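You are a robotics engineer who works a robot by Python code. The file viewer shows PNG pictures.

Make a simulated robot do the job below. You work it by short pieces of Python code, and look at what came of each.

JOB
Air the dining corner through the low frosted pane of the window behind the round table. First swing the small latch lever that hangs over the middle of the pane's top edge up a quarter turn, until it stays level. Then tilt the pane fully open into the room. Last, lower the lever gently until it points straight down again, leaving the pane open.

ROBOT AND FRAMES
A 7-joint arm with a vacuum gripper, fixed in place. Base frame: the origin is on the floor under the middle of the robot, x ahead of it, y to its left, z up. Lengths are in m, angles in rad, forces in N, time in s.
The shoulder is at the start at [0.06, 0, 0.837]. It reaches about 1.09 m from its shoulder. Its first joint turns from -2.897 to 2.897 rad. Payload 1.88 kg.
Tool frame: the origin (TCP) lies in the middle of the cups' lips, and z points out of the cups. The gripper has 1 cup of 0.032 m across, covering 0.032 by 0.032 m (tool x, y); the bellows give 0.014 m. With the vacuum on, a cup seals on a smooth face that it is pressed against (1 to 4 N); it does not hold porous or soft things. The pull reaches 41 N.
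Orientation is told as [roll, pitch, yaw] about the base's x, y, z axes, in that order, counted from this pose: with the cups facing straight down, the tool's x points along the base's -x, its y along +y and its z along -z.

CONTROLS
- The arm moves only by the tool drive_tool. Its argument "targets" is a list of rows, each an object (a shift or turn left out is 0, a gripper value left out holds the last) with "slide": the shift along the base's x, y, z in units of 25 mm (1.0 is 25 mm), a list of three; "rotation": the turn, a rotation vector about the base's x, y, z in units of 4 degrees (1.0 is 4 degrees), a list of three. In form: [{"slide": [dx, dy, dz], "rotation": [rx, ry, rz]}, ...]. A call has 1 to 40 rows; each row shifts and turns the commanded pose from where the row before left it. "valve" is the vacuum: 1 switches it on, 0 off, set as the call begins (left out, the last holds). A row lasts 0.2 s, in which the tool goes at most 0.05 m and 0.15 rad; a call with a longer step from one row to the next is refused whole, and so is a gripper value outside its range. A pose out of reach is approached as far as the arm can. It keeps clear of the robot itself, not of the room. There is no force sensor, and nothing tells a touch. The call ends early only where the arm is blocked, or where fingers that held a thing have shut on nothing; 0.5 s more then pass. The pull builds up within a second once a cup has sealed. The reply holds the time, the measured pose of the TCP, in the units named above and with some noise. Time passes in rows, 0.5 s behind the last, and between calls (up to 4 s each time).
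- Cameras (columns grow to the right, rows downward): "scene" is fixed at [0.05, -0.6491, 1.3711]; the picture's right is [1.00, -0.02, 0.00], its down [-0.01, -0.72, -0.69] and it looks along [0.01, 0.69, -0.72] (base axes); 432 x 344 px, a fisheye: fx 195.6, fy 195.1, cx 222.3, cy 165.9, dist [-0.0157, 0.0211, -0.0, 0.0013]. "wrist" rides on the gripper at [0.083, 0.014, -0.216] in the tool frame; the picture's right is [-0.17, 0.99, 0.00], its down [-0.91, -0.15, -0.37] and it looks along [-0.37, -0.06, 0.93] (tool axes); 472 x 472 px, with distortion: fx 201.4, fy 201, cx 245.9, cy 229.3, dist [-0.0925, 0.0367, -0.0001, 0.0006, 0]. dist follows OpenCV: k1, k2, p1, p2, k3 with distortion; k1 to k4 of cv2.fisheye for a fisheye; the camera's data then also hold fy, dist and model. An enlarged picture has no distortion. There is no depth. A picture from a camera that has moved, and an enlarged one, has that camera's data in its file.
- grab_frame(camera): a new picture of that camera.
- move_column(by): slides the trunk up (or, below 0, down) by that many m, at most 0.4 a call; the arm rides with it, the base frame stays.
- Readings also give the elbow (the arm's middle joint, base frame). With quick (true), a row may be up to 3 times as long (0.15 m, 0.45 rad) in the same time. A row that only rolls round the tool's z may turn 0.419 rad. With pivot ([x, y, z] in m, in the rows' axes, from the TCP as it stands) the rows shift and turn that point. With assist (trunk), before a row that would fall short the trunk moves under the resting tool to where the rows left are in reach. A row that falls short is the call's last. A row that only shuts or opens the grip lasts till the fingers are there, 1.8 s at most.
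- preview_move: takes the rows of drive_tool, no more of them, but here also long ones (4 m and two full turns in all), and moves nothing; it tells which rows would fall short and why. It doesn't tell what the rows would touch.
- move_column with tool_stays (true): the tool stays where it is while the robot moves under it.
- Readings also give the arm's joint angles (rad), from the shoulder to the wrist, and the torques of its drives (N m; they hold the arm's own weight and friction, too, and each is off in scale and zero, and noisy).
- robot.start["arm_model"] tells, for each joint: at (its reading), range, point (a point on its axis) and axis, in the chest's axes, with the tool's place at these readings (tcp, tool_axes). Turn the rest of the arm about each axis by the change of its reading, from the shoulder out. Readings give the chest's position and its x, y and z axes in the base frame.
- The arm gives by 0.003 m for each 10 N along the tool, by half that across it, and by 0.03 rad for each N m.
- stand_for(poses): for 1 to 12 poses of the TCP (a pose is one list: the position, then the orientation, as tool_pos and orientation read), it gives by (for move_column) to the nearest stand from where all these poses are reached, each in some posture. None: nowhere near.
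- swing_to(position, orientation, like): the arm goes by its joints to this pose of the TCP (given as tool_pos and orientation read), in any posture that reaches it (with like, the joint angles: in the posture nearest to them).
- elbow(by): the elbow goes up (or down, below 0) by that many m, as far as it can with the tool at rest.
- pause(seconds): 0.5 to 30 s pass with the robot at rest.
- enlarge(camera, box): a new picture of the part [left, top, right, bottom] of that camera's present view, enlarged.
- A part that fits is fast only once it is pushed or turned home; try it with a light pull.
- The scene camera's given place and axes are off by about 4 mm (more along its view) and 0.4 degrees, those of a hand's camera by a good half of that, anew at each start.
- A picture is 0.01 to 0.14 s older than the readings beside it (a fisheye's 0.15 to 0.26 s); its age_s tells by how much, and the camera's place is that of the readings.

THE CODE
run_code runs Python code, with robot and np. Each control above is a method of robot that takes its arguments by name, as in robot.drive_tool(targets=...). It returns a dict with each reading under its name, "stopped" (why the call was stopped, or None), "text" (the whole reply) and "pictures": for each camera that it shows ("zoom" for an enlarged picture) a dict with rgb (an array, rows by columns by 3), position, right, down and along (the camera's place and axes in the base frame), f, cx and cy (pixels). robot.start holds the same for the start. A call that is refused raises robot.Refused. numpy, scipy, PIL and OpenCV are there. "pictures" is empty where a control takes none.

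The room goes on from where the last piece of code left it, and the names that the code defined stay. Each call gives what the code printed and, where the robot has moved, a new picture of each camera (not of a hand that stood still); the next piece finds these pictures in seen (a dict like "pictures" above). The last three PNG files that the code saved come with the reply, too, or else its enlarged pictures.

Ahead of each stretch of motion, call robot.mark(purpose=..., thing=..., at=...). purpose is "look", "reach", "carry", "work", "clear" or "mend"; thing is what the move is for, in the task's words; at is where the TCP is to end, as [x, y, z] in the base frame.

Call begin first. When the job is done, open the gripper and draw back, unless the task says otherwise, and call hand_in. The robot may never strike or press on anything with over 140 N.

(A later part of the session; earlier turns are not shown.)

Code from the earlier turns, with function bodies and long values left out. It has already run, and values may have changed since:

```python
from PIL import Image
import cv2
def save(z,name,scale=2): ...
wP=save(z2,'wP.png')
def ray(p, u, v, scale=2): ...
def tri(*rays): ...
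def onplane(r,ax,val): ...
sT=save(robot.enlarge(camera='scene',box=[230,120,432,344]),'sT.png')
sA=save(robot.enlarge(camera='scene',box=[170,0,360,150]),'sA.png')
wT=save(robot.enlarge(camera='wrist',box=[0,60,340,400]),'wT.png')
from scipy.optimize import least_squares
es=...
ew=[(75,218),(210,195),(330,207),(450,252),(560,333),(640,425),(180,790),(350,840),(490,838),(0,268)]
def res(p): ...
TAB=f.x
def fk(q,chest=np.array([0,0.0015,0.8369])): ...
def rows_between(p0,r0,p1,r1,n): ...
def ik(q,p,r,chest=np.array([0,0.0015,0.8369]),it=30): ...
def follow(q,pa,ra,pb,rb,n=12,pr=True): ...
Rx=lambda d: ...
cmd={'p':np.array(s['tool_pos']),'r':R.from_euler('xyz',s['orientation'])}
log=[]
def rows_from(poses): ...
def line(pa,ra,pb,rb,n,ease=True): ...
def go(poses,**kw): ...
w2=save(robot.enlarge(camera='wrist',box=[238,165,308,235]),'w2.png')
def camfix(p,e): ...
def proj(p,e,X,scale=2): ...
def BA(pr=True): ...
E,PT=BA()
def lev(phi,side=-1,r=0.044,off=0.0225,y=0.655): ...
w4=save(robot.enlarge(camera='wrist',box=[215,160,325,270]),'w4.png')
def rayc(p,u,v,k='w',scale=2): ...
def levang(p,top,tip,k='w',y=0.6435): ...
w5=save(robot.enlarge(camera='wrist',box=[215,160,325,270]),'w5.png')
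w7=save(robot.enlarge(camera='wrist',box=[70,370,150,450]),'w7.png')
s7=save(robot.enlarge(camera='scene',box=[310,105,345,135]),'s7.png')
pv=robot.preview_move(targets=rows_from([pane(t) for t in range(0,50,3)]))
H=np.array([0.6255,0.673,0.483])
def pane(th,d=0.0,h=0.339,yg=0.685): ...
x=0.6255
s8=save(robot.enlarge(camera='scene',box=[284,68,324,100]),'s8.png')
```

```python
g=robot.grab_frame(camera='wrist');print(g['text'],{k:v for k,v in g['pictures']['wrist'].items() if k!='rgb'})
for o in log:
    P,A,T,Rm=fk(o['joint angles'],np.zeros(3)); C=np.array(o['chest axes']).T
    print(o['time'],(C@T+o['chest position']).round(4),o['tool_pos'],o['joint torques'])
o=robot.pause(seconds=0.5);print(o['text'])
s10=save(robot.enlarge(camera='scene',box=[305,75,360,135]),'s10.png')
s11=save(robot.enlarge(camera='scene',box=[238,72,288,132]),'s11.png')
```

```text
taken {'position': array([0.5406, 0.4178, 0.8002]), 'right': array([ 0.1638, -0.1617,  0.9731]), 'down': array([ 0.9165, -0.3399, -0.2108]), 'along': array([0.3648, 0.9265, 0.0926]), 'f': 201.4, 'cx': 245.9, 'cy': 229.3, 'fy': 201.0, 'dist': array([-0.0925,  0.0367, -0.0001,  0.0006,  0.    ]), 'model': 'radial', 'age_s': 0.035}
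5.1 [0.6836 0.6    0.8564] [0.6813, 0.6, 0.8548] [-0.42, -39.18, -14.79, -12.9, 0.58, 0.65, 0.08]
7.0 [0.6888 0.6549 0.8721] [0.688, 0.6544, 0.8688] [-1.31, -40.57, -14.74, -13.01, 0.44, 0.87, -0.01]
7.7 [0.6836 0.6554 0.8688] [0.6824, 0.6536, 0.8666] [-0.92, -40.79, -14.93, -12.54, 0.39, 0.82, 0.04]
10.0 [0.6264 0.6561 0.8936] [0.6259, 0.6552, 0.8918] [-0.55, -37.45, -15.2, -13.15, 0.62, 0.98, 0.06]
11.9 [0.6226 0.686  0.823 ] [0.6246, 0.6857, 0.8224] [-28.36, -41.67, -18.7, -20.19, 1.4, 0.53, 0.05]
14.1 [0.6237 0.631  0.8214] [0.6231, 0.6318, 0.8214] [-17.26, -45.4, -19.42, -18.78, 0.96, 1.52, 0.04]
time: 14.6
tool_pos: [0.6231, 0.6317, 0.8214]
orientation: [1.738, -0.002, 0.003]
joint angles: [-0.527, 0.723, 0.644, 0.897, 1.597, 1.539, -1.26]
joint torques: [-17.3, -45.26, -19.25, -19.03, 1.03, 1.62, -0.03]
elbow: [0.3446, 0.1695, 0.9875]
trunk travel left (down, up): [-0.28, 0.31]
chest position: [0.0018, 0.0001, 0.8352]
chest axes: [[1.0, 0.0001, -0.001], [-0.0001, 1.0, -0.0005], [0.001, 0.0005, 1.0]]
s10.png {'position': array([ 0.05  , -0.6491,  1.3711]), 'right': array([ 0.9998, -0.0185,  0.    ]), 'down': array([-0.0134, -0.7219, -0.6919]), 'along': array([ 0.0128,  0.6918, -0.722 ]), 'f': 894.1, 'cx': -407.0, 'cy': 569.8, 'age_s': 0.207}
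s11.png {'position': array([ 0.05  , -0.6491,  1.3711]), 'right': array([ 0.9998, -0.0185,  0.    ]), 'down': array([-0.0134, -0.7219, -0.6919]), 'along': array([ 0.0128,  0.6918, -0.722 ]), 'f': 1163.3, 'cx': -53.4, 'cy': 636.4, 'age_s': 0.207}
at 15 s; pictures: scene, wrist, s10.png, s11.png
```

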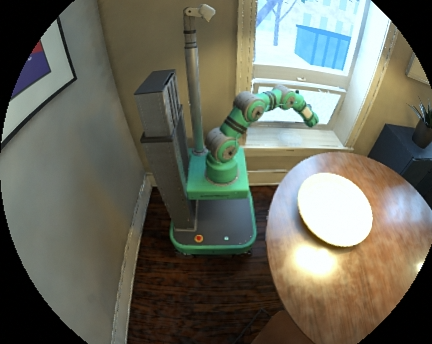

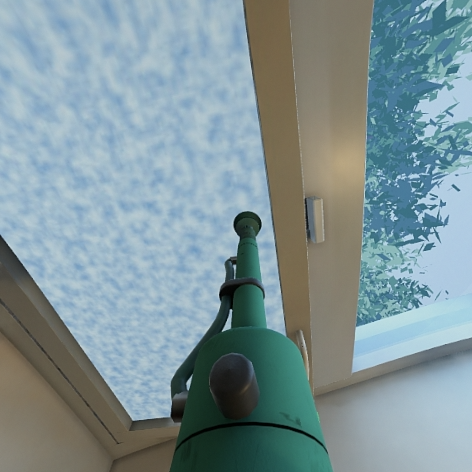

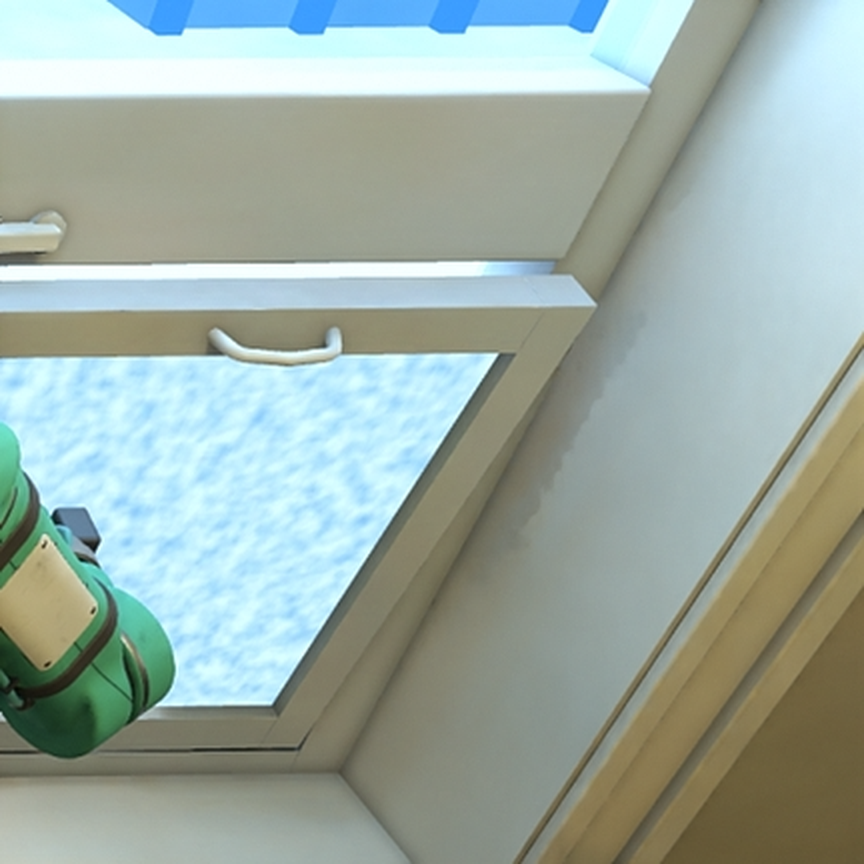

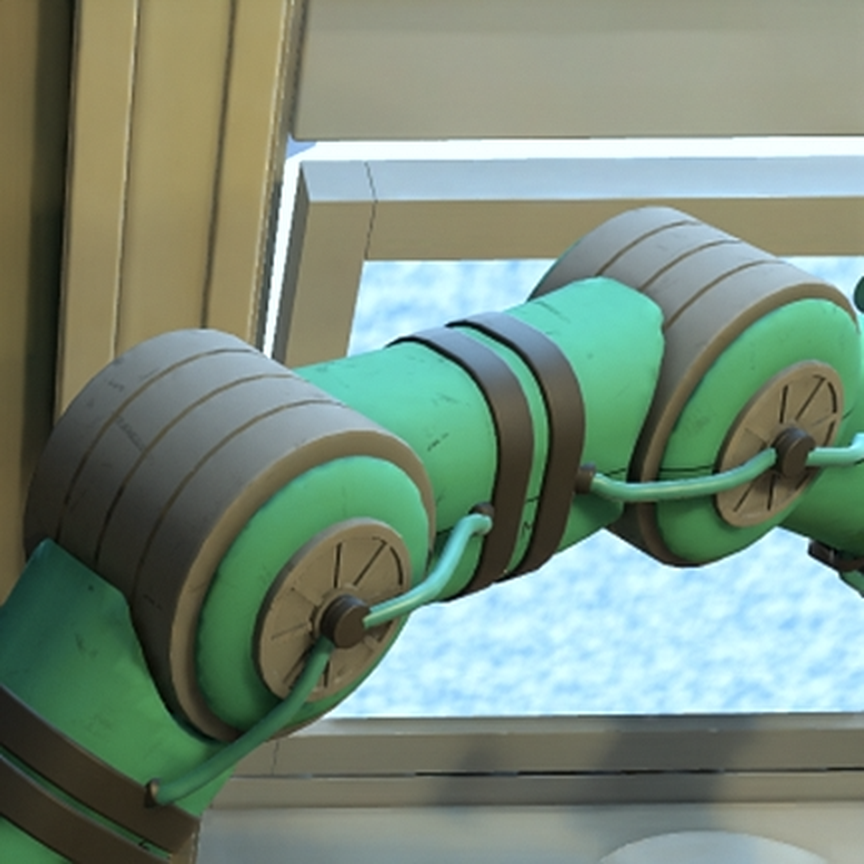

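```python
H=np.array([0.625,0.670,0.483])
def pstate(o):
    p=np.array(o['tool_pos'])-H
    th=np.degrees(np.arctan2(-p[1],p[2])+np.arctan2(0.685-H[1],0.339))
    e=cmd['r'].inv().apply(np.array(o['tool_pos'])-cmd['p'])
    return th,-e[2],e[1],e[0]
def goq(poses,**kw):
    o=robot.drive_tool(targets=rows_from(poses),**kw)
    cmd['p']=np.array(poses[-1][0],float);cmd['r']=poses[-1][1];log.append(o);return o
TH=10
def pull(to,step=2.5):
    global TH
    while TH<to:
        o=goq([pane(TH+step/2),pane(TH+step)]);TH+=step
        th,lag,rad,ex=pstate(o)
        print(TH,'pane %.1f lag %.4f rad %.4f x %.4f'%(th,lag,rad,ex),o['orientation'],o['joint torques'],o['stopped'])
        if lag>0.0105 or o['stopped'] or o['joint torques'][0]>-9 or abs(rad)>0.005: break
robot.mark(purpose='work',thing='frosted pane',at=pane(30)[0].tolist())
pull(30)
s12=save(robot.enlarge(camera='scene',box=[245,65,350,150]),'s12.png')
```

```text
12.5 pane 11.4 lag 0.0068 rad 0.0014 x -0.0021 [1.781, -0.006, 0.006] [-16.69, -48.63, -21.04, -20.61, 1.53, 1.95, 0.16] None
15.0 pane 14.2 lag 0.0048 rad 0.0014 x -0.0018 [1.829, -0.004, 0.002] [-16.92, -49.06, -20.94, -20.59, 1.15, 1.85, 0.17] None
17.5 pane 16.8 lag 0.0040 rad -0.0002 x -0.0008 [1.869, -0.001, 0.003] [-18.2, -50.16, -21.16, -19.97, 0.96, 1.72, 0.22] None
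20.0 pane 19.1 lag 0.0057 rad 0.0005 x -0.0019 [1.914, 0.0, 0.003] [-17.39, -51.94, -21.8, -20.66, 1.24, 1.84, 0.26] None
22.5 pane 21.7 lag 0.0049 rad 0.0001 x -0.0026 [1.956, -0.003, 0.003] [-19.85, -52.57, -21.95, -20.74, 0.5, 1.75, 0.07] None
25.0 pane 24.3 lag 0.0044 rad 0.0005 x -0.0005 [2.001, -0.002, 0.002] [-19.07, -54.75, -22.9, -21.64, 0.71, 2.04, 0.27] None
27.5 pane 26.9 lag 0.0038 rad 0.0023 x -0.0004 [2.047, 0.0, 0.004] [-17.39, -55.13, -22.47, -21.0, 1.18, 1.33, 0.29] None
30.0 pane 29.8 lag 0.0013 rad 0.0018 x -0.0009 [2.092, -0.004, 0.001] [-17.34, -56.12, -22.86, -21.86, 1.12, 1.28, 0.04] None
s12.png {'position': array([ 0.05  , -0.6491,  1.3711]), 'right': array([ 0.9998, -0.0185,  0.    ]), 'down': array([-0.0134, -0.7219, -0.6919]), 'along': array([ 0.0128,  0.6918, -0.722 ]), 'f': 579.6, 'cx': -68.0, 'cy': 437.5, 'age_s': 0.189}
at 21 s; pictures: scene, wrist, s12.png
```

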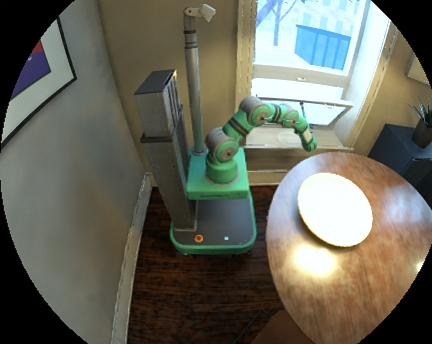

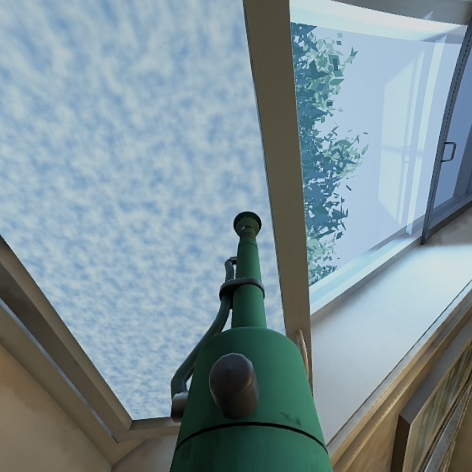

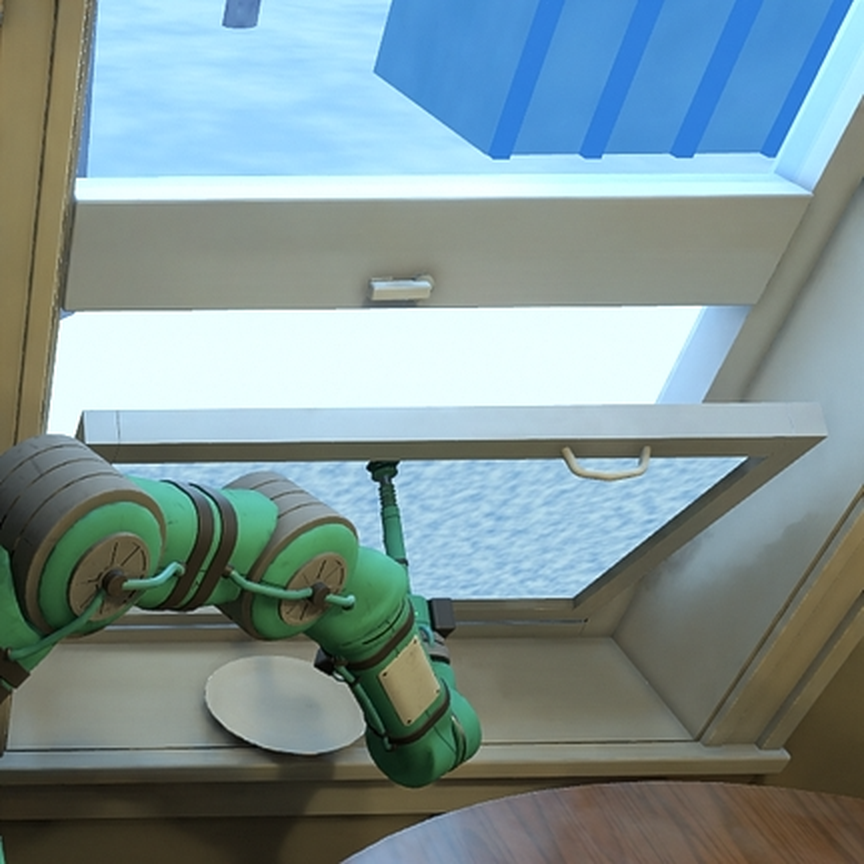

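```python
print(log[-1]['text'])
print(robot.preview_move(targets=rows_from([pane(t) for t in np.arange(32.5,70,2.5)]))['text'])
q=np.array(log[-1]['joint angles']);ch=np.array(log[-1]['chest position'])
for dz in (0,-0.1,-0.2):
    qq=q
    for t in (30,35,40,45,50,55,60):
        qq,e=ik(qq,*pane(t),chest=ch+[0,0,dz],it=60);P,_,T,_=fk(qq,ch+[0,0,dz])
        S=np.vstack([np.linspace(P[i],P[i+1],10) for i in range(1,5)])
        d=np.hypot(np.maximum(np.hypot(S[:,0]-TAB[0],S[:,1]-TAB[1])-TAB[3],0),S[:,2]-TAB[2]).min()
        print(dz,t,qq.round(2),round(e,4),P[5].round(3),'table',round(d,3))
```

```text
time: 20.9
tool_pos: [0.6241, 0.5137, 0.7863]
orientation: [2.092, -0.004, 0.001]
joint angles: [-0.417, 0.852, 0.841, 0.756, 1.461, 2.152, -1.688]
joint torques: [-17.34, -56.12, -22.86, -21.86, 1.12, 1.28, 0.04]
elbow: [0.3727, 0.1387, 0.9036]
joints allow a turn about the tool's z of: [4.887, -1.571]
trunk travel left (down, up): [-0.28, 0.31]
chest position: [0.0022, 0.0001, 0.8359]
chest axes: [[1.0, 0.0, -0.0013], [0.0, 1.0, -0.0003], [0.0013, 0.0003, 1.0]]
would fall short: row 12, 13, 14, 15 (row 12: joint 4, 6 at its end (1 is at the shoulder); short by 0.012 m and 0.035 rad; the last pose is in reach with the trunk moved by -0.25 m; with assist the robot looks for a place from which the rows are in reach)
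0 30 [-0.42  0.86  0.84  0.75  1.46  2.15 -1.69] 0.0 [0.625 0.248 0.631] table 0.175
0 35 [-0.4   0.93  0.87  0.66  1.4   2.31 -1.78] 0.0 [0.625 0.237 0.594] table 0.164
0 40 [-0.39  1.03  0.9   0.55  1.34  2.45 -1.87] 0.0 [0.625 0.229 0.556] table 0.156
0 45 [-0.38  1.14  0.91  0.42  1.29  2.6  -1.95] 0.0 [0.625 0.224 0.517] table 0.152
0 50 [-0.38  1.29  0.9   0.26  1.25  2.72 -2.02] 0.0 [0.625 0.223 0.478] table 0.156
0 55 [-0.38  1.47  0.82  0.11  1.23  2.83 -2.05] 0.0 [0.625 0.225 0.439] table 0.167
0 60 [-0.39  1.71  0.65  0.03  1.27  2.86 -2.05] 0.0425 [0.616 0.227 0.389] table 0.179
-0.1 30 [-0.42  0.64  0.83  0.89  1.52  2.07 -1.57] 0.0 [0.625 0.248 0.631] table 0.173
-0.1 35 [-0.4   0.69  0.88  0.83  1.46  2.23 -1.68] 0.0 [0.625 0.237 0.594] table 0.162
-0.1 40 [-0.39  0.75  0.93  0.74  1.4   2.39 -1.79] 0.0 [0.625 0.229 0.556] table 0.155
-0.1 45 [-0.38  0.83  0.99  0.62  1.33  2.55 -1.89] 0.0 [0.625 0.224 0.517] table 0.152
-0.1 50 [-0.38  0.93  1.03  0.47  1.27  2.7  -1.99] 0.0 [0.625 0.223 0.478] table 0.156
-0.1 55 [-0.38  1.06  1.06  0.29  1.22  2.84 -2.07] 0.0 [0.625 0.225 0.439] table 0.167
-0.1 60 [-0.39  1.23  1.07  0.04  1.29  2.86 -2.02] 0.0 [0.625 0.231 0.4  ] table 0.181
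-0.2 30 [-0.42  0.47  0.79  0.98  1.59  1.96 -1.41] 0.0 [0.625 0.248 0.631] table 0.169
-0.2 35 [-0.4   0.5   0.84  0.94  1.55  2.12 -1.52] 0.0 [0.625 0.237 0.594] table 0.16
-0.2 40 [-0.39  0.54  0.91  0.89  1.5   2.27 -1.64] 0.0 [0.625 0.229 0.556] table 0.155
-0.2 45 [-0.38  0.6   0.97  0.8   1.44  2.44 -1.75] 0.0 [0.625 0.224 0.517] table 0.155
-0.2 50 [-0.38  0.66  1.04  0.68  1.37  2.6  -1.86] 0.0 [0.625 0.223 0.478] table 0.16
-0.2 55 [-0.38  0.75  1.11  0.52  1.31  2.75 -1.97] 0.0 [0.625 0.225 0.439] table 0.172
-0.2 60 [-0.39  0.86  1.19  0.3   1.29  2.86 -2.02] 0.0 [0.625 0.231 0.4  ] table 0.188
at 21 s; pictures: scene, wrist
```

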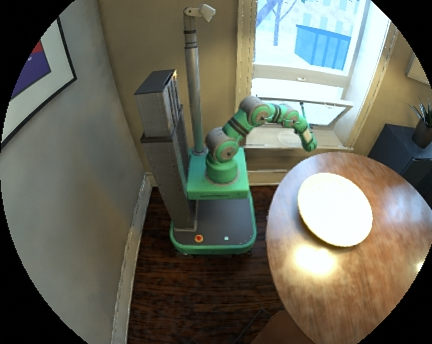

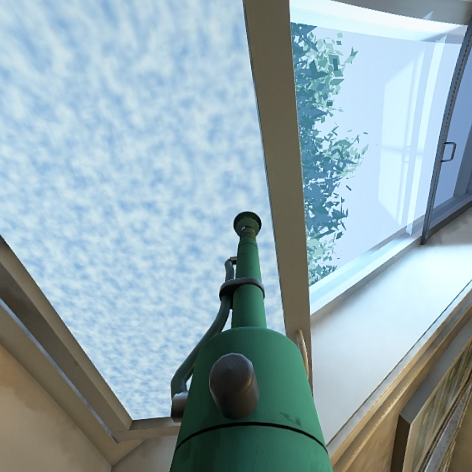

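```python
def pull(to,step=2.5):
    global TH
    while TH<to:
        o=goq([pane(TH+step/2,h=0.340),pane(TH+step,h=0.340)]);TH+=step
        th,lag,rad,ex=pstate(o)
        print(TH,'pane %.1f lag %.4f rad %.4f x %.4f'%(th,lag,rad,ex),o['orientation'],o['joint torques'],o['stopped'])
        if lag>0.007 or o['stopped'] or o['joint torques'][0]>-9 or abs(rad)>0.005: break
robot.mark(purpose='work',thing='frosted pane',at=pane(45)[0].tolist())
pull(50)
s13=save(robot.enlarge(camera='scene',box=[245,65,365,160]),'s13.png')
```

```text
32.5 pane 32.0 lag 0.0030 rad 0.0006 x -0.0006 [2.135, -0.001, 0.001] [-16.3, -57.15, -23.34, -21.87, 1.35, 1.45, 0.26] None
35.0 pane 34.7 lag 0.0017 rad 0.0020 x -0.0017 [2.181, -0.005, 0.002] [-16.65, -62.46, -24.88, -23.24, 1.57, 2.05, 0.2] None
37.5 pane 36.1 lag 0.0084 rad -0.0001 x -0.0010 [2.212, -0.005, 0.005] [-10.56, -54.85, -20.88, -19.73, 0.8, 2.53, -0.09] None
s13.png {'position': array([ 0.05  , -0.6491,  1.3711]), 'right': array([ 0.9998, -0.0185,  0.    ]), 'down': array([-0.0134, -0.7219, -0.6919]), 'along': array([ 0.0128,  0.6918, -0.722 ]), 'f': 481.9, 'cx': -56.3, 'cy': 396.1, 'age_s': 0.197}
at 23 s; pictures: scene, wrist, s13.png
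```

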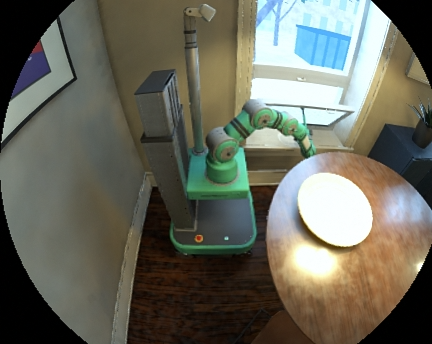

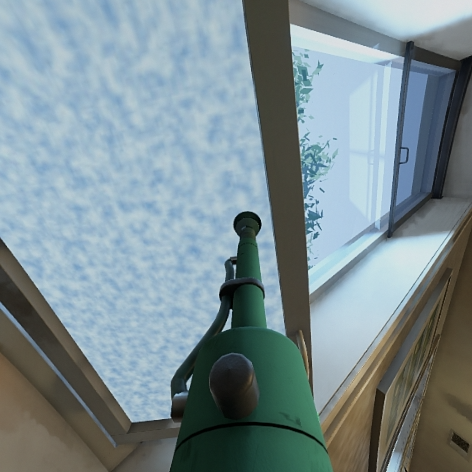

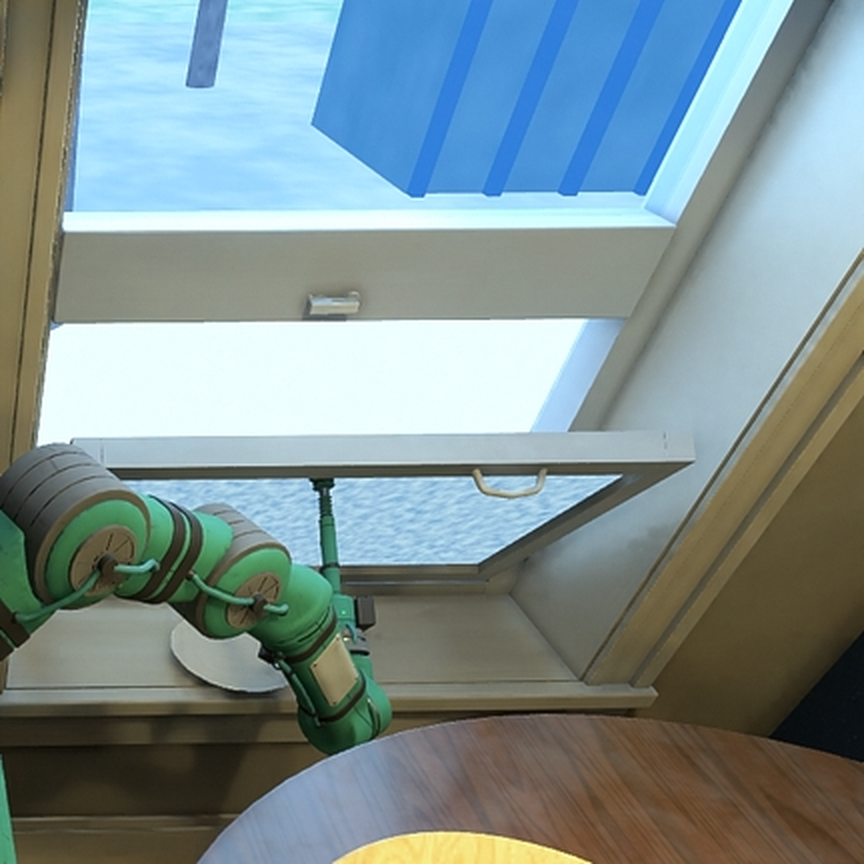

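```python
b4=robot.enlarge(camera='scene',box=[325,98,360,128])['pictures']['zoom']
pull(38,step=0.7)
af=robot.enlarge(camera='scene',box=[325,98,360,128])['pictures']['zoom']
Image.fromarray(np.hstack([b4['rgb'],af['rgb']])).resize((1728,864),Image.LANCZOS).save('cmp.png')
g=lambda p:cv2.cvtColor(p['rgb'],cv2.COLOR_RGB2GRAY).astype(np.float32)
for p in (b4,af):
    col=g(p)[:,20:60].mean(1);d=np.abs(np.diff(col));i=d.argmax();print(i,(d[i-2:i+3]*np.arange(i-2,i+3)).sum()/d[i-2:i+3].sum(),p['f'])
```

```text
38.2 pane 36.1 lag 0.0125 rad 0.0029 x -0.0020 [2.234, -0.007, 0.004] [-7.37, -50.01, -18.43, -16.63, 0.86, 1.61, 0.04] None
201 201.04433501576344 1399.9
201 201.03815943999456 1399.9
at 24 s; pictures: scene, wrist, cmp.png
```

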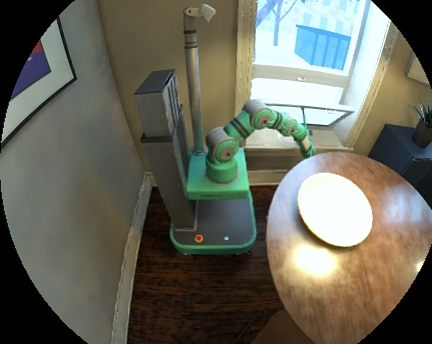

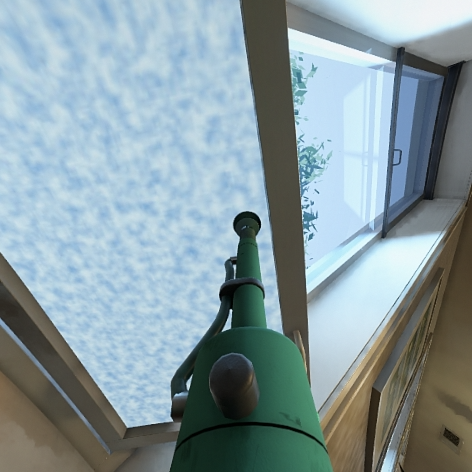

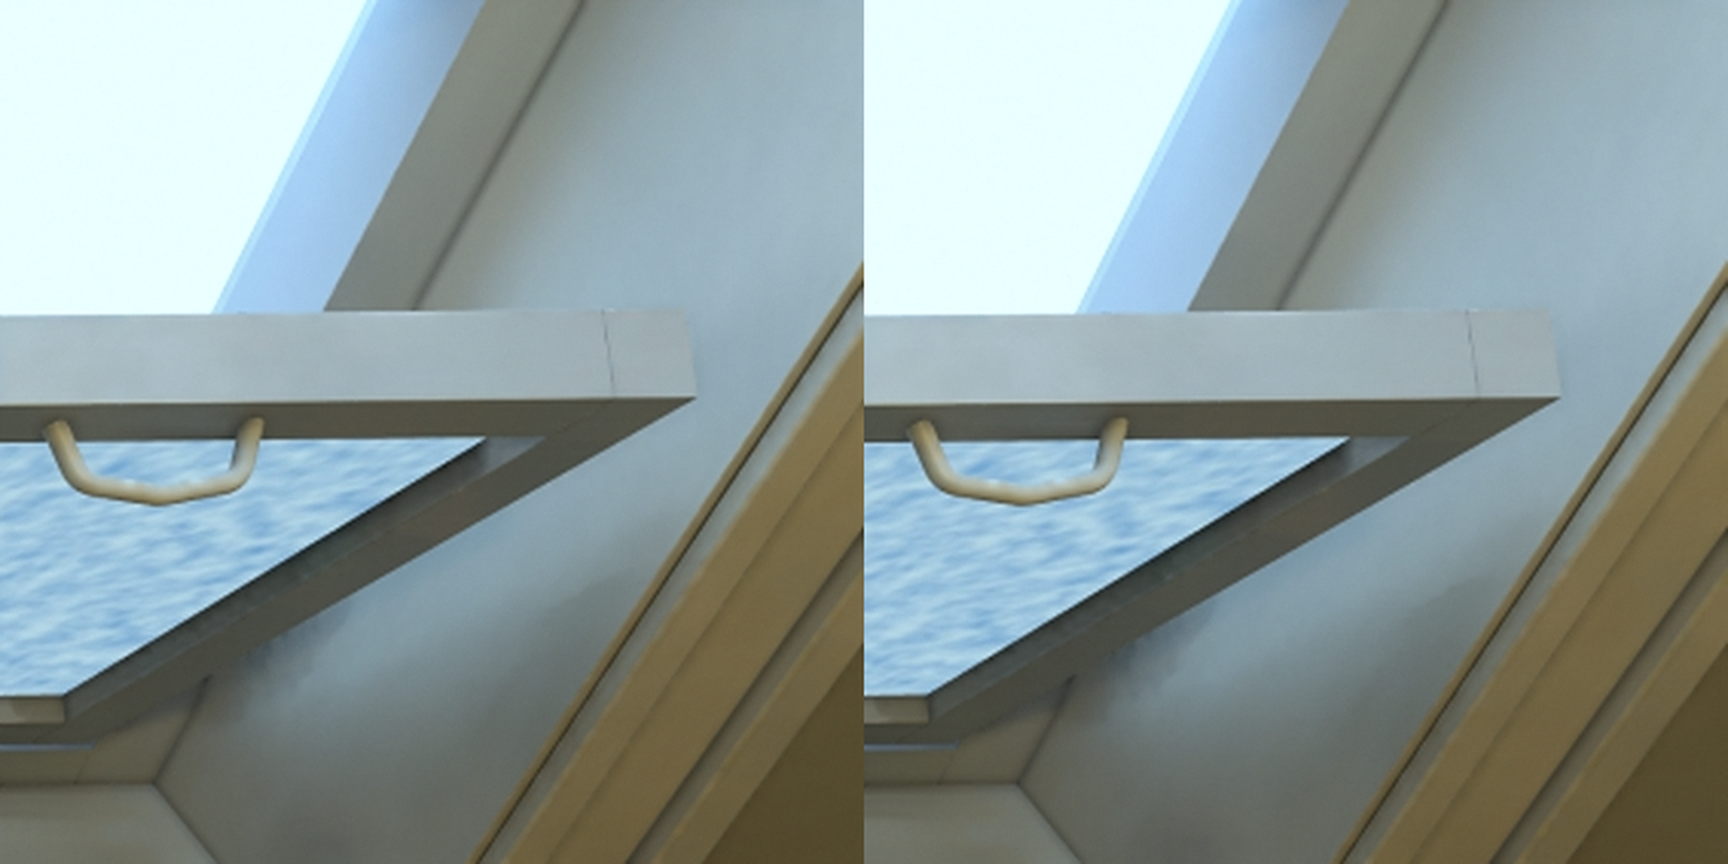

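```python
def res(p):
    r=[]
    for cam,e,k in ((sT,es[:7]+es[8:],'s'),(wT,ew,'w')):
        for u,v in e:
            o,d=rayc(cam,u,v,k); x=o+d*(p[2]-o[2])/d[2]
            r.append(np.hypot(x[0]-p[0],x[1]-p[1])-p[3])
    return r
f=least_squares(res,TAB); print(f.x,np.abs(f.fun).max()); TAB=f.x
W=np.array([0.4265,0.0825,1.4388])
for uv in [(672,68),(698,110),(698,165),(620,98),(572,143),(470,215)]:
    o_,d_=rayc(sA,*uv,'s');print(uv,round(np.linalg.norm(np.cross(W-o_,d_)),3))
from scipy.interpolate import PchipInterpolator
print(cmd['p'])
K=np.array([[0,*cmd['p'][1:],128.2],[1,0.468,0.757,128.2],[2,0.455,0.749,128.6],[4,0.412,0.755,131],[6,0.397,0.815,132],[8,0.425,0.890,124],[10,0.485,0.940,110],[12,0.555,0.960,95],[14,0.615,0.958,82],[16,0.648,0.949,76.5],[17,0.655,0.945,76]])
sp=PchipInterpolator(K[:,0],K[:,1:])
path2=[(np.array([0.6255,*sp(i)[:2]]),Rx(sp(i)[2])) for i in range(1,18)]
qq=np.array(log[-1]['joint angles']);ch=np.array(log[-1]['chest position'])
def dpane(X):
    l=Rx(-36.1).apply(X-H);return np.hypot(max(0.001-l[1],l[1]-0.04,0),max(0.369-l[2],l[2]-0.404,0))
for p,r in path2:
    qq,e=ik(qq,p,r,chest=ch);P,_,T,Rm=fk(qq,ch)
    S=np.vstack([np.linspace(P[i],P[i+1],10) for i in range(1,5)])
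    d=np.hypot(np.maximum(np.hypot(S[:,0]-TAB[0],S[:,1]-TAB[1])-TAB[3],0),S[:,2]-TAB[2]).min()
    print(p.round(3),qq.round(2),P[5].round(3),'table %.3f rail %.3f'%(d,min(dpane(x) for x in np.linspace(T,P[5],30))))
print(robot.preview_move(targets=rows_from(path2+[(lev(a,1),Rx(76)) for a in range(90,-1,-10)]))['text'])
print(max(np.linalg.norm(r['slide'])*0.025 for r in rows_from(path2)),max(np.linalg.norm(r['rotation'])*np.radians(4) for r in rows_from(path2)))
```

```text
[ 0.70115401 -0.44827541  0.74686222  0.49976772] 0.010581486223472547
(672, 68) 0.052
(698, 110) 0.045
(698, 165) 0.048
(620, 98) 0.048
(572, 143) 0.056
(470, 215) 0.123
[0.625      0.471529   0.75946747]
[0.626 0.468 0.757] [-0.38  0.99  0.9   0.59  1.35  2.41 -1.85] [0.625 0.227 0.568] table 0.157 rail 0.029
[0.626 0.455 0.749] [-0.36  1.    0.92  0.56  1.31  2.45 -1.87] [0.625 0.216 0.558] table 0.148 rail 0.033
[0.626 0.432 0.751] [-0.34  0.98  0.97  0.54  1.26  2.51 -1.91] [0.625 0.197 0.555] table 0.135 rail 0.038
[0.626 0.412 0.755] [-0.31  0.96  1.02  0.51  1.21  2.58 -1.94] [0.625 0.181 0.554] table 0.123 rail 0.049
[0.626 0.402 0.778] [-0.3   0.89  1.06  0.53  1.19  2.6  -1.94] [0.625 0.173 0.575] table 0.117 rail 0.044
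[0.626 0.397 0.815] [-0.29  0.78  1.09  0.6   1.21  2.59 -1.91] [0.625 0.17  0.61 ] table 0.114 rail 0.036
[0.626 0.406 0.853] [-0.29  0.66  1.05  0.73  1.26  2.48 -1.83] [0.625 0.169 0.66 ] table 0.114 rail 0.050
[0.626 0.425 0.89 ] [-0.29  0.55  0.98  0.88  1.33  2.31 -1.69] [0.625 0.171 0.719] table 0.120 rail 0.069
[0.626 0.452 0.919] [-0.31  0.46  0.89  0.99  1.4   2.11 -1.53] [0.625 0.18  0.777] table 0.137 rail 0.082
[0.626 0.485 0.94 ] [-0.34  0.41  0.81  1.05  1.45  1.89 -1.36] [0.625 0.197 0.835] table 0.174 rail 0.094
[0.626 0.52  0.954] [-0.37  0.38  0.72  1.08  1.46  1.68 -1.19] [0.625 0.221 0.888] table 0.224 rail 0.106
[0.626 0.555 0.96 ] [-0.42  0.39  0.64  1.06  1.43  1.5  -1.02] [0.625 0.25  0.933] table 0.275 rail 0.119
[0.626 0.588 0.959] [-0.46  0.41  0.56  1.03  1.36  1.34 -0.84] [0.625 0.282 0.972] table 0.296 rail 0.131
[0.626 0.615 0.958] [-0.5   0.46  0.49  0.98  1.27  1.24 -0.68] [0.626 0.312 1.001] table 0.296 rail 0.145
[0.626 0.634 0.954] [-0.53  0.5   0.44  0.94  1.2   1.18 -0.57] [0.626 0.335 1.015] table 0.296 rail 0.153
[0.626 0.648 0.949] [-0.56  0.54  0.41  0.91  1.16  1.15 -0.5 ] [0.626 0.35  1.02 ] table 0.296 rail 0.156
[0.626 0.655 0.945] [-0.57  0.55  0.4   0.9   1.16  1.14 -0.49] [0.626 0.358 1.019] table 0.296 rail 0.155
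every row is in reach
0.041192957331328474 0.13210874279643023
at 24 s; pictures: scene, wrist
```

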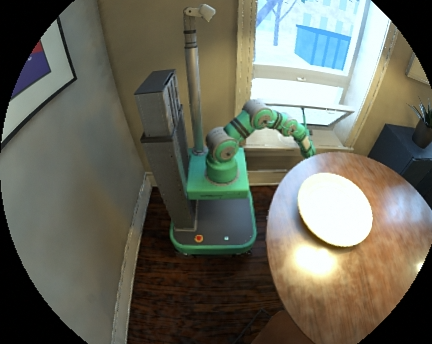

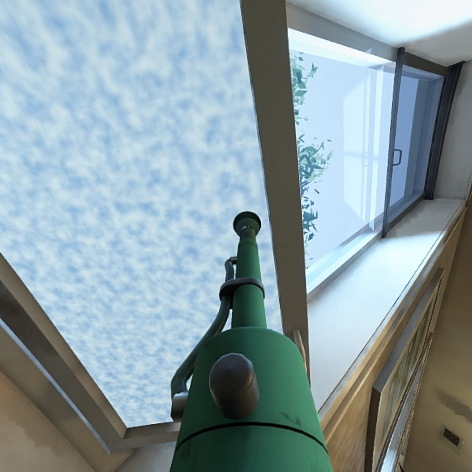

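```python
K[3,1]=0.410;K[4,1]=0.391;K[5,1]=0.420
sp=PchipInterpolator(K[:,0],K[:,1:])
path2=[(np.array([0.6255,*sp(i)[:2]]),Rx(sp(i)[2])) for i in range(1,18)]
robot.mark(purpose='clear',thing='frosted pane',at=path2[1][0].tolist())
o=go([(cmd['p'],cmd['r'])]*2+path2[:2],valve=0)
if np.linalg.norm(np.array(o['tool_pos'])-cmd['p'])<0.005 and not o['stopped']:
    robot.mark(purpose='reach',thing='latch lever',at=path2[-1][0].tolist())
    o=go(path2[2:])
w14=save(robot.enlarge(camera='wrist',box=[180,170,290,280]),'w14.png')
s14=save(robot.enlarge(camera='scene',box=[245,55,365,150]),'s14.png')
s15=save(robot.enlarge(camera='scene',box=[325,98,360,128]),'s15.png')
```

```text
time: 25.7
tool_pos: [0.6251, 0.4536, 0.7525]
orientation: [2.243, 0.001, 0.002]
joint angles: [-0.361, 0.988, 0.929, 0.569, 1.314, 2.445, -1.866]
joint torques: [-0.41, -36.51, -11.61, -9.44, 0.37, 0.55, 0.04]
elbow: [0.3797, 0.1214, 0.8405]
joints allow a turn about the tool's z of: [5.236, -1.396]
trunk travel left (down, up): [-0.28, 0.31]
chest position: [0.0017, 0.0005, 0.8365]
chest axes: [[1.0, 0.0001, -0.0009], [-0.0001, 1.0, -0.0008], [0.0009, 0.0008, 1.0]]
stopped None cmd [0.6255 0.455  0.749 ] [2.244 0.    0.   ]
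time: 29.2
tool_pos: [0.6241, 0.6542, 0.947]
orientation: [1.326, 0.001, 0.003]
joint angles: [-0.564, 0.548, 0.414, 0.878, 1.143, 1.14, -0.471]
joint torques: [-0.37, -35.79, -14.52, -13.73, 0.65, 0.31, -0.01]
elbow: [0.3045, 0.1547, 1.0859]
joints allow a turn about the tool's z of: [3.491, -2.618]
trunk travel left (down, up): [-0.28, 0.31]
chest position: [0.0015, 0.0007, 0.8365]
chest axes: [[1.0, 0.0, -0.0008], [0.0, 1.0, -0.0011], [0.0008, 0.0011, 1.0]]
stopped None cmd [0.6255 0.655  0.945 ] [1.326 0.    0.   ]
w14.png {'position': array([0.5407, 0.45  , 1.0138]), 'right': array([0.1669, 0.241 , 0.956 ]), 'down': array([ 0.914 , -0.4014, -0.0583]), 'along': array([ 0.3696,  0.8836, -0.2874]), 'f': 848.6, 'cx': 283.3, 'cy': 254.5, 'age_s': 0.026}
s14.png {'position': array([ 0.05  , -0.6491,  1.3711]), 'right': array([ 0.9998, -0.0185,  0.    ]), 'down': array([-0.0134, -0.7219, -0.6919]), 'along': array([ 0.0128,  0.6918, -0.722 ]), 'f': 467.6, 'cx': -54.9, 'cy': 424.5, 'age_s': 0.19}
s15.png {'position': array([ 0.05  , -0.6491,  1.3711]), 'right': array([ 0.9998, -0.0185,  0.    ]), 'down': array([-0.0134, -0.7219, -0.6919]), 'along': array([ 0.0128,  0.6918, -0.722 ]), 'f': 1399.9, 'cx': -825.7, 'cy': 679.4, 'age_s': 0.19}
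at 29 s; pictures: scene, wrist, w14.png, s14.png, s15.png
```

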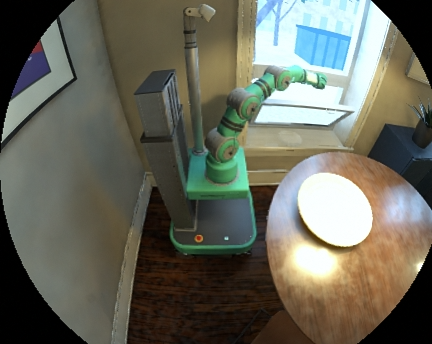

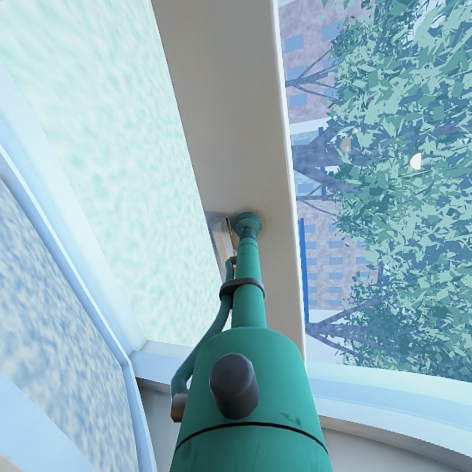

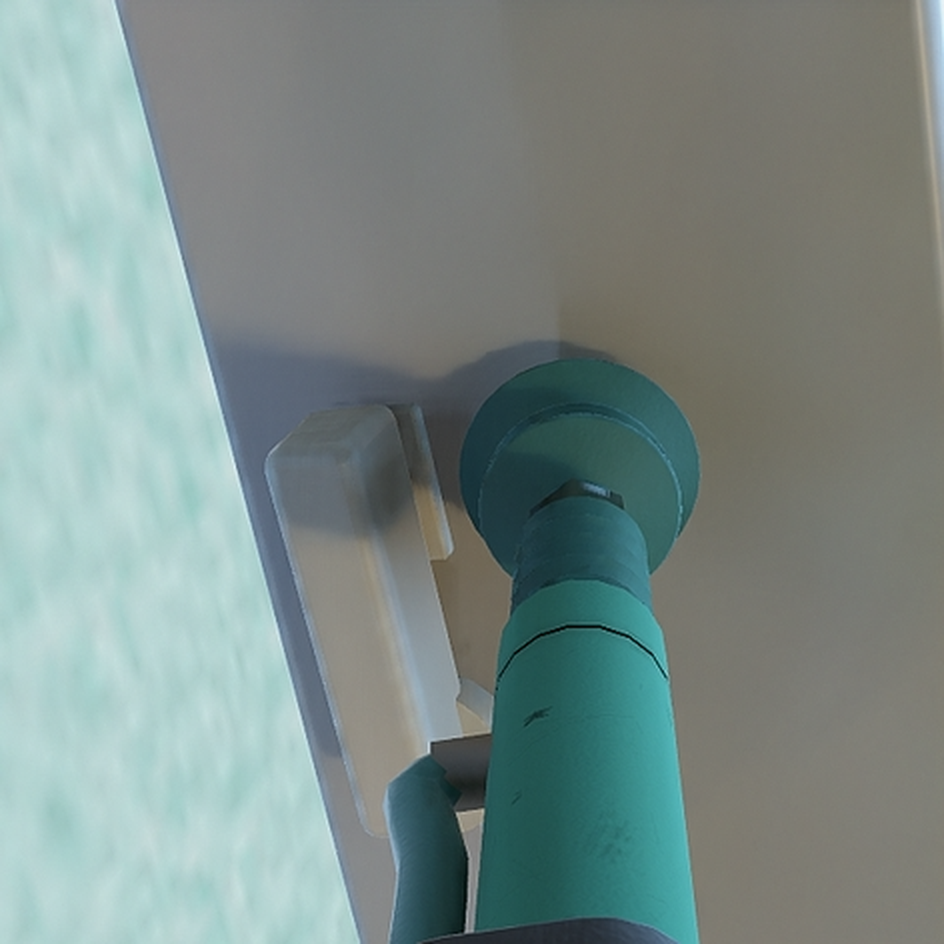

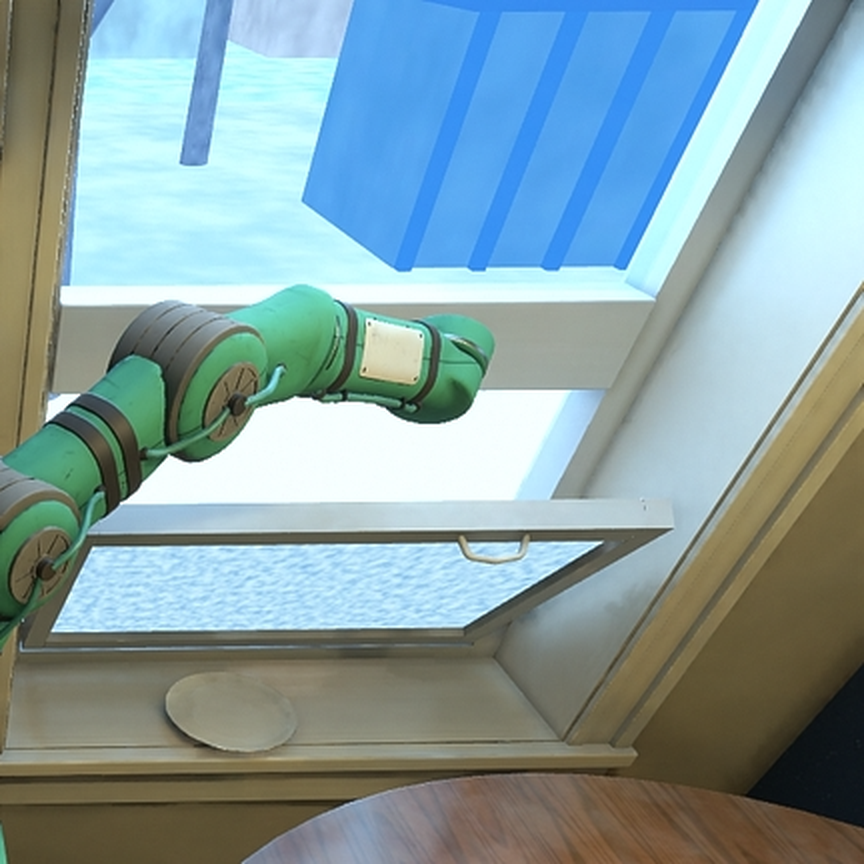

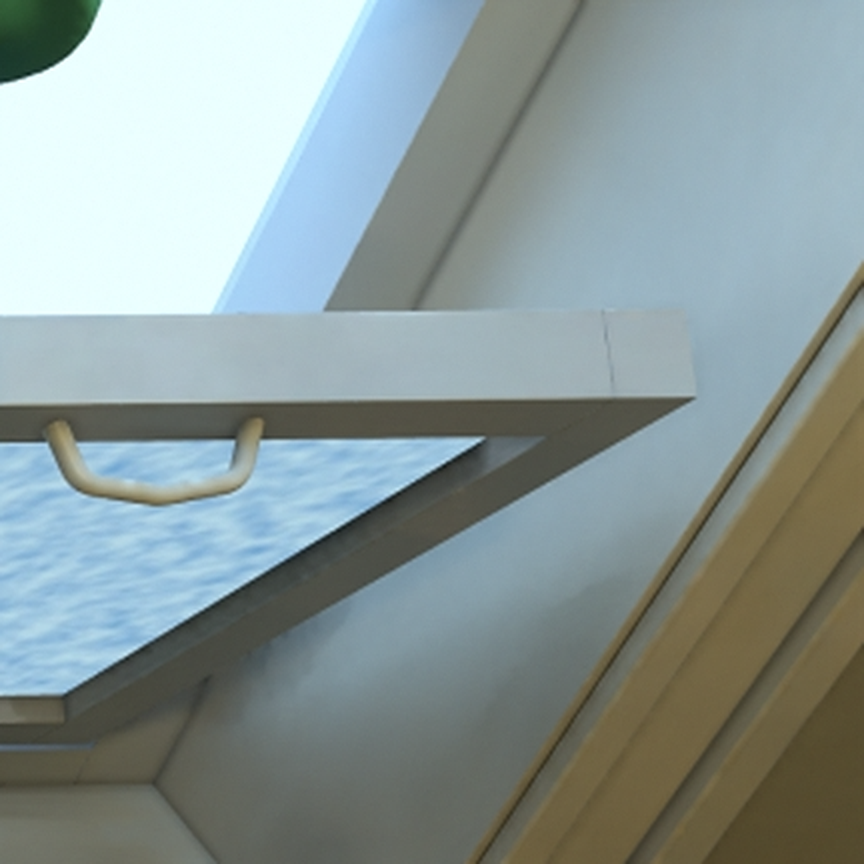

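```python
bias=np.array([0.0005,0.001,-0.0015])
ts=np.linspace(0,1,20)[1:]; ts=0.3*ts+0.7*ts*ts*(3-2*ts)
path3=[(lev(90,1,off=0.027)+bias,Rx(76)),(lev(90,1)+bias,Rx(76))]+[(lev(90*(1-t),1)+bias,Rx(76)) for t in ts]
robot.mark(purpose='work',thing='latch lever',at=path3[-1][0].tolist())
o=go(path3)
w16=save(robot.enlarge(camera='wrist',box=[210,180,320,290]),'w16.png')
s16=save(robot.enlarge(camera='scene',box=[288,70,328,102]),'s16.png')
```

```text
time: 33.6
tool_pos: [0.6477, 0.6552, 0.8692]
orientation: [1.326, 0.001, 0.003]
joint angles: [-0.548, 0.656, 0.454, 0.831, 1.203, 1.148, -0.595]
joint torques: [1.06, -37.55, -14.95, -13.59, 0.61, 0.26, 0.05]
elbow: [0.3306, 0.1626, 1.0456]
joints allow a turn about the tool's z of: [3.665, -2.618]
trunk travel left (down, up): [-0.28, 0.31]
chest position: [0.0015, 0.0007, 0.8365]
chest axes: [[1.0, 0.0, -0.0008], [0.0, 1.0, -0.0011], [0.0008, 0.0011, 1.0]]
stopped None cmd [0.6475 0.656  0.8685] [1.326 0.    0.   ]
w16.png {'position': array([0.5632, 0.4507, 0.9368]), 'right': array([0.1667, 0.2407, 0.9562]), 'down': array([ 0.9155, -0.3978, -0.0594]), 'along': array([ 0.3661,  0.8853, -0.2867]), 'f': 847.3, 'cx': 153.5, 'cy': 211.0, 'age_s': 0.025}
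s16.png {'position': array([ 0.05  , -0.6491,  1.3711]), 'right': array([ 0.9998, -0.0185,  0.    ]), 'down': array([-0.0134, -0.7219, -0.6919]), 'along': array([ 0.0128,  0.6918, -0.722 ]), 'f': 1433.3, 'cx': -521.2, 'cy': 903.7, 'age_s': 0.189}
at 34 s; pictures: scene, wrist, w16.png, s16.png
```

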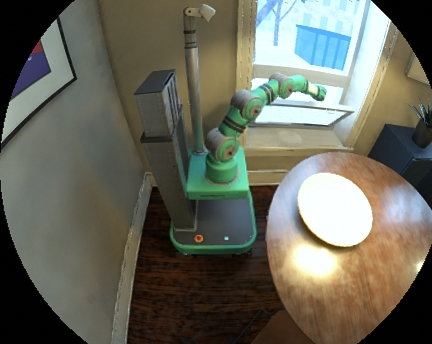

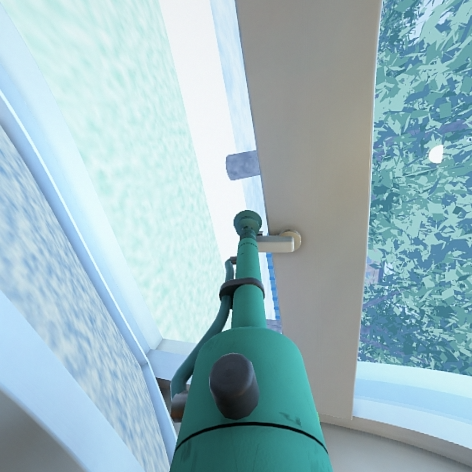

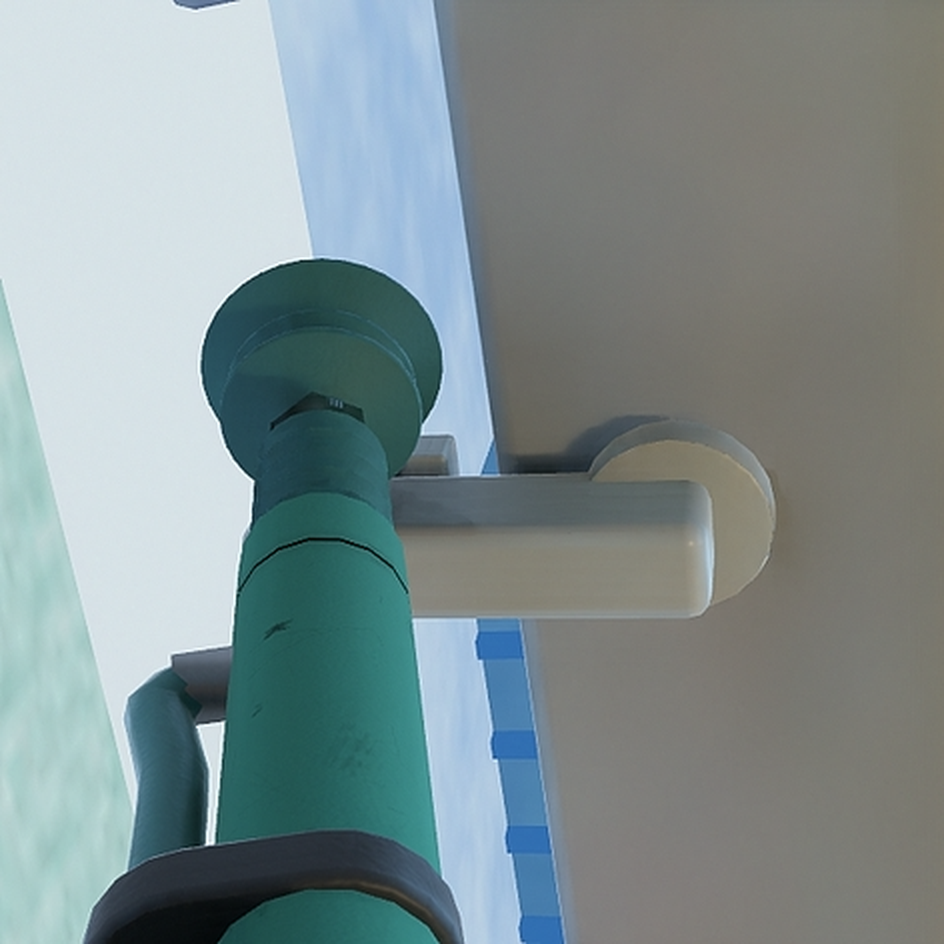

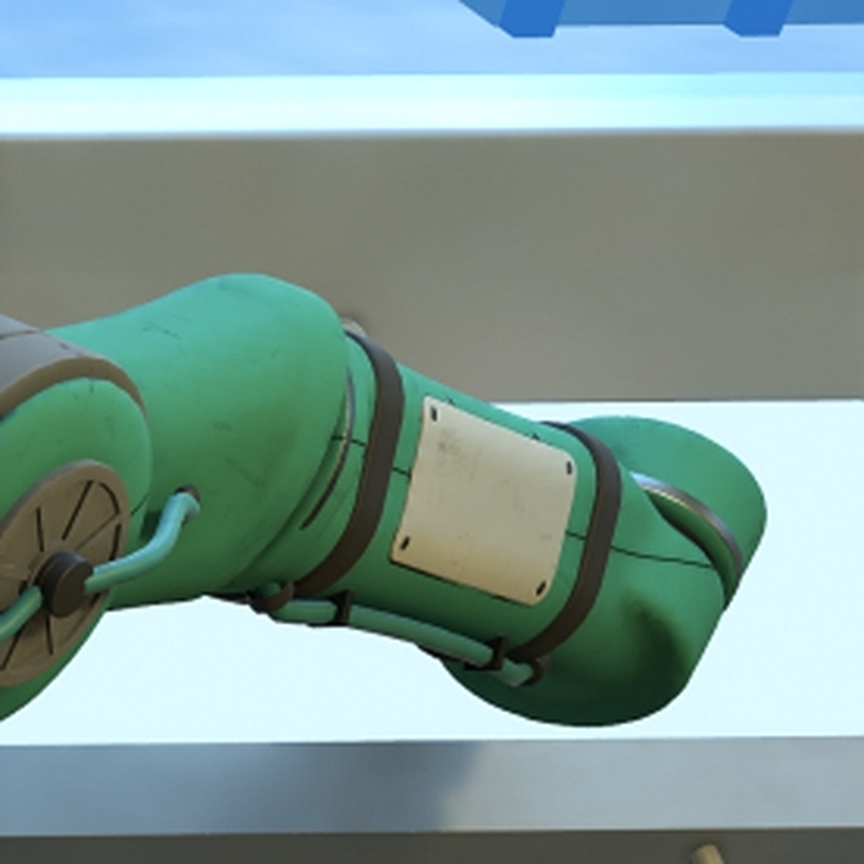

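```python
print(levang(w16,(690,617),(415,616)),levang(w16,(680,480),(400,476),y=0.661))
print('transom edge',levang(w16,(565,940),(433,0),y=0.671))
print('start',levang(w2,(740,506),(180,599)), levang(w2,(465,940),(344,0),y=0.671))
```

```text
(np.float64(2.1), array([0.6751, 0.6435, 0.9171]), array([0.6738, 0.6435, 0.8811])) (np.float64(4.2), array([0.6639, 0.661 , 0.916 ]), array([0.6611, 0.661 , 0.8775]))
transom edge (np.float64(90.0), array([0.7504, 0.671 , 0.8896]), array([0.5978, 0.671 , 0.8897]))
start (np.float64(-0.2), array([0.6759, 0.6435, 0.9167]), array([0.6761, 0.6435, 0.8607])) (np.float64(90.2), array([0.7304, 0.671 , 0.8862]), array([0.6245, 0.671 , 0.8865]))
at 34 s; pictures: none, as the robot has not moved
```

```python
def edge(p,u0,u1,v0,hw=4):
    G=cv2.GaussianBlur(p['rgb'].astype(np.float32),(5,1),0);us=np.arange(u0//2,u1//2);vs=[]
    for u in us:
        d=np.linalg.norm(np.diff(G[v0//2-hw:v0//2+hw+1,u],axis=0),axis=1)**2
        vs.append(v0//2-hw+0.5+(d*np.arange(len(d))).sum()/d.sum())
    f=least_squares(lambda c:c[0]*(us-us[0])+c[1]-vs,[0,v0/2],loss='soft_l1',f_scale=0.2).x
    return (2*us[-1]+.5,2*(f[0]*(us[-1]-us[0])+f[1])+.5),(2*us[0]+.5,2*f[1]+.5)
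e1=edge(w16,420,685,617);e2=edge(w16,410,675,478)
print(e1,levang(w16,*e1));print(e2,levang(w16,*e2,y=0.661))
```

```text
((np.float64(682.5), np.float64(617.0174907881358)), (np.float64(420.5), np.float64(617.5361249875867))) (np.float64(1.7), array([0.675 , 0.6435, 0.9162]), array([0.674 , 0.6435, 0.8818]))
((np.float64(672.5), np.float64(479.6918799064454)), (np.float64(410.5), np.float64(474.7099277385524))) (np.float64(4.6), array([0.6638, 0.661 , 0.915 ]), array([0.6609, 0.661 , 0.8791]))
at 34 s; pictures: none, as the robot has not moved
```

```python
from PIL import ImageDraw
w17=save(robot.enlarge(camera='wrist',box=[234,205,308,279]),'w17.png')
im=Image.open('w17.png').convert('RGB');d=ImageDraw.Draw(im)
for x,y in ((0.663,0.661),(0.663,0.6435),(0.676,0.6435)):
    d.line([tuple(proj(w17,E['w'],[x,y,z])) for z in (0.8585,0.92)],fill=(255,0,0))
im.save('w17o.png')
e=edge(w2,200,210,596,5);print(levang(w2,(690,351),(160,436),y=0.661),levang(w5,(630,362),(205,351),y=0.661),levang(w4,(610,328),(185,359),y=0.661))
```

```text
w17.png {'position': array([0.5632, 0.4507, 0.9368]), 'right': array([0.1667, 0.2407, 0.9562]), 'down': array([ 0.9155, -0.3978, -0.0594]), 'along': array([ 0.3661,  0.8853, -0.2867]), 'f': 1266.4, 'cx': 75.9, 'cy': 154.7, 'age_s': 0.025}
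(np.float64(0.3), array([0.6638, 0.661 , 0.9163]), array([0.6635, 0.661 , 0.861 ])) (np.float64(11.2), array([0.6641, 0.661 , 0.9175]), array([0.6531, 0.661 , 0.8618])) (np.float64(5.4), array([0.6644, 0.661 , 0.9162]), array([0.6591, 0.661 , 0.8597]))
at 34 s; pictures: w17.png, w17o.png
```

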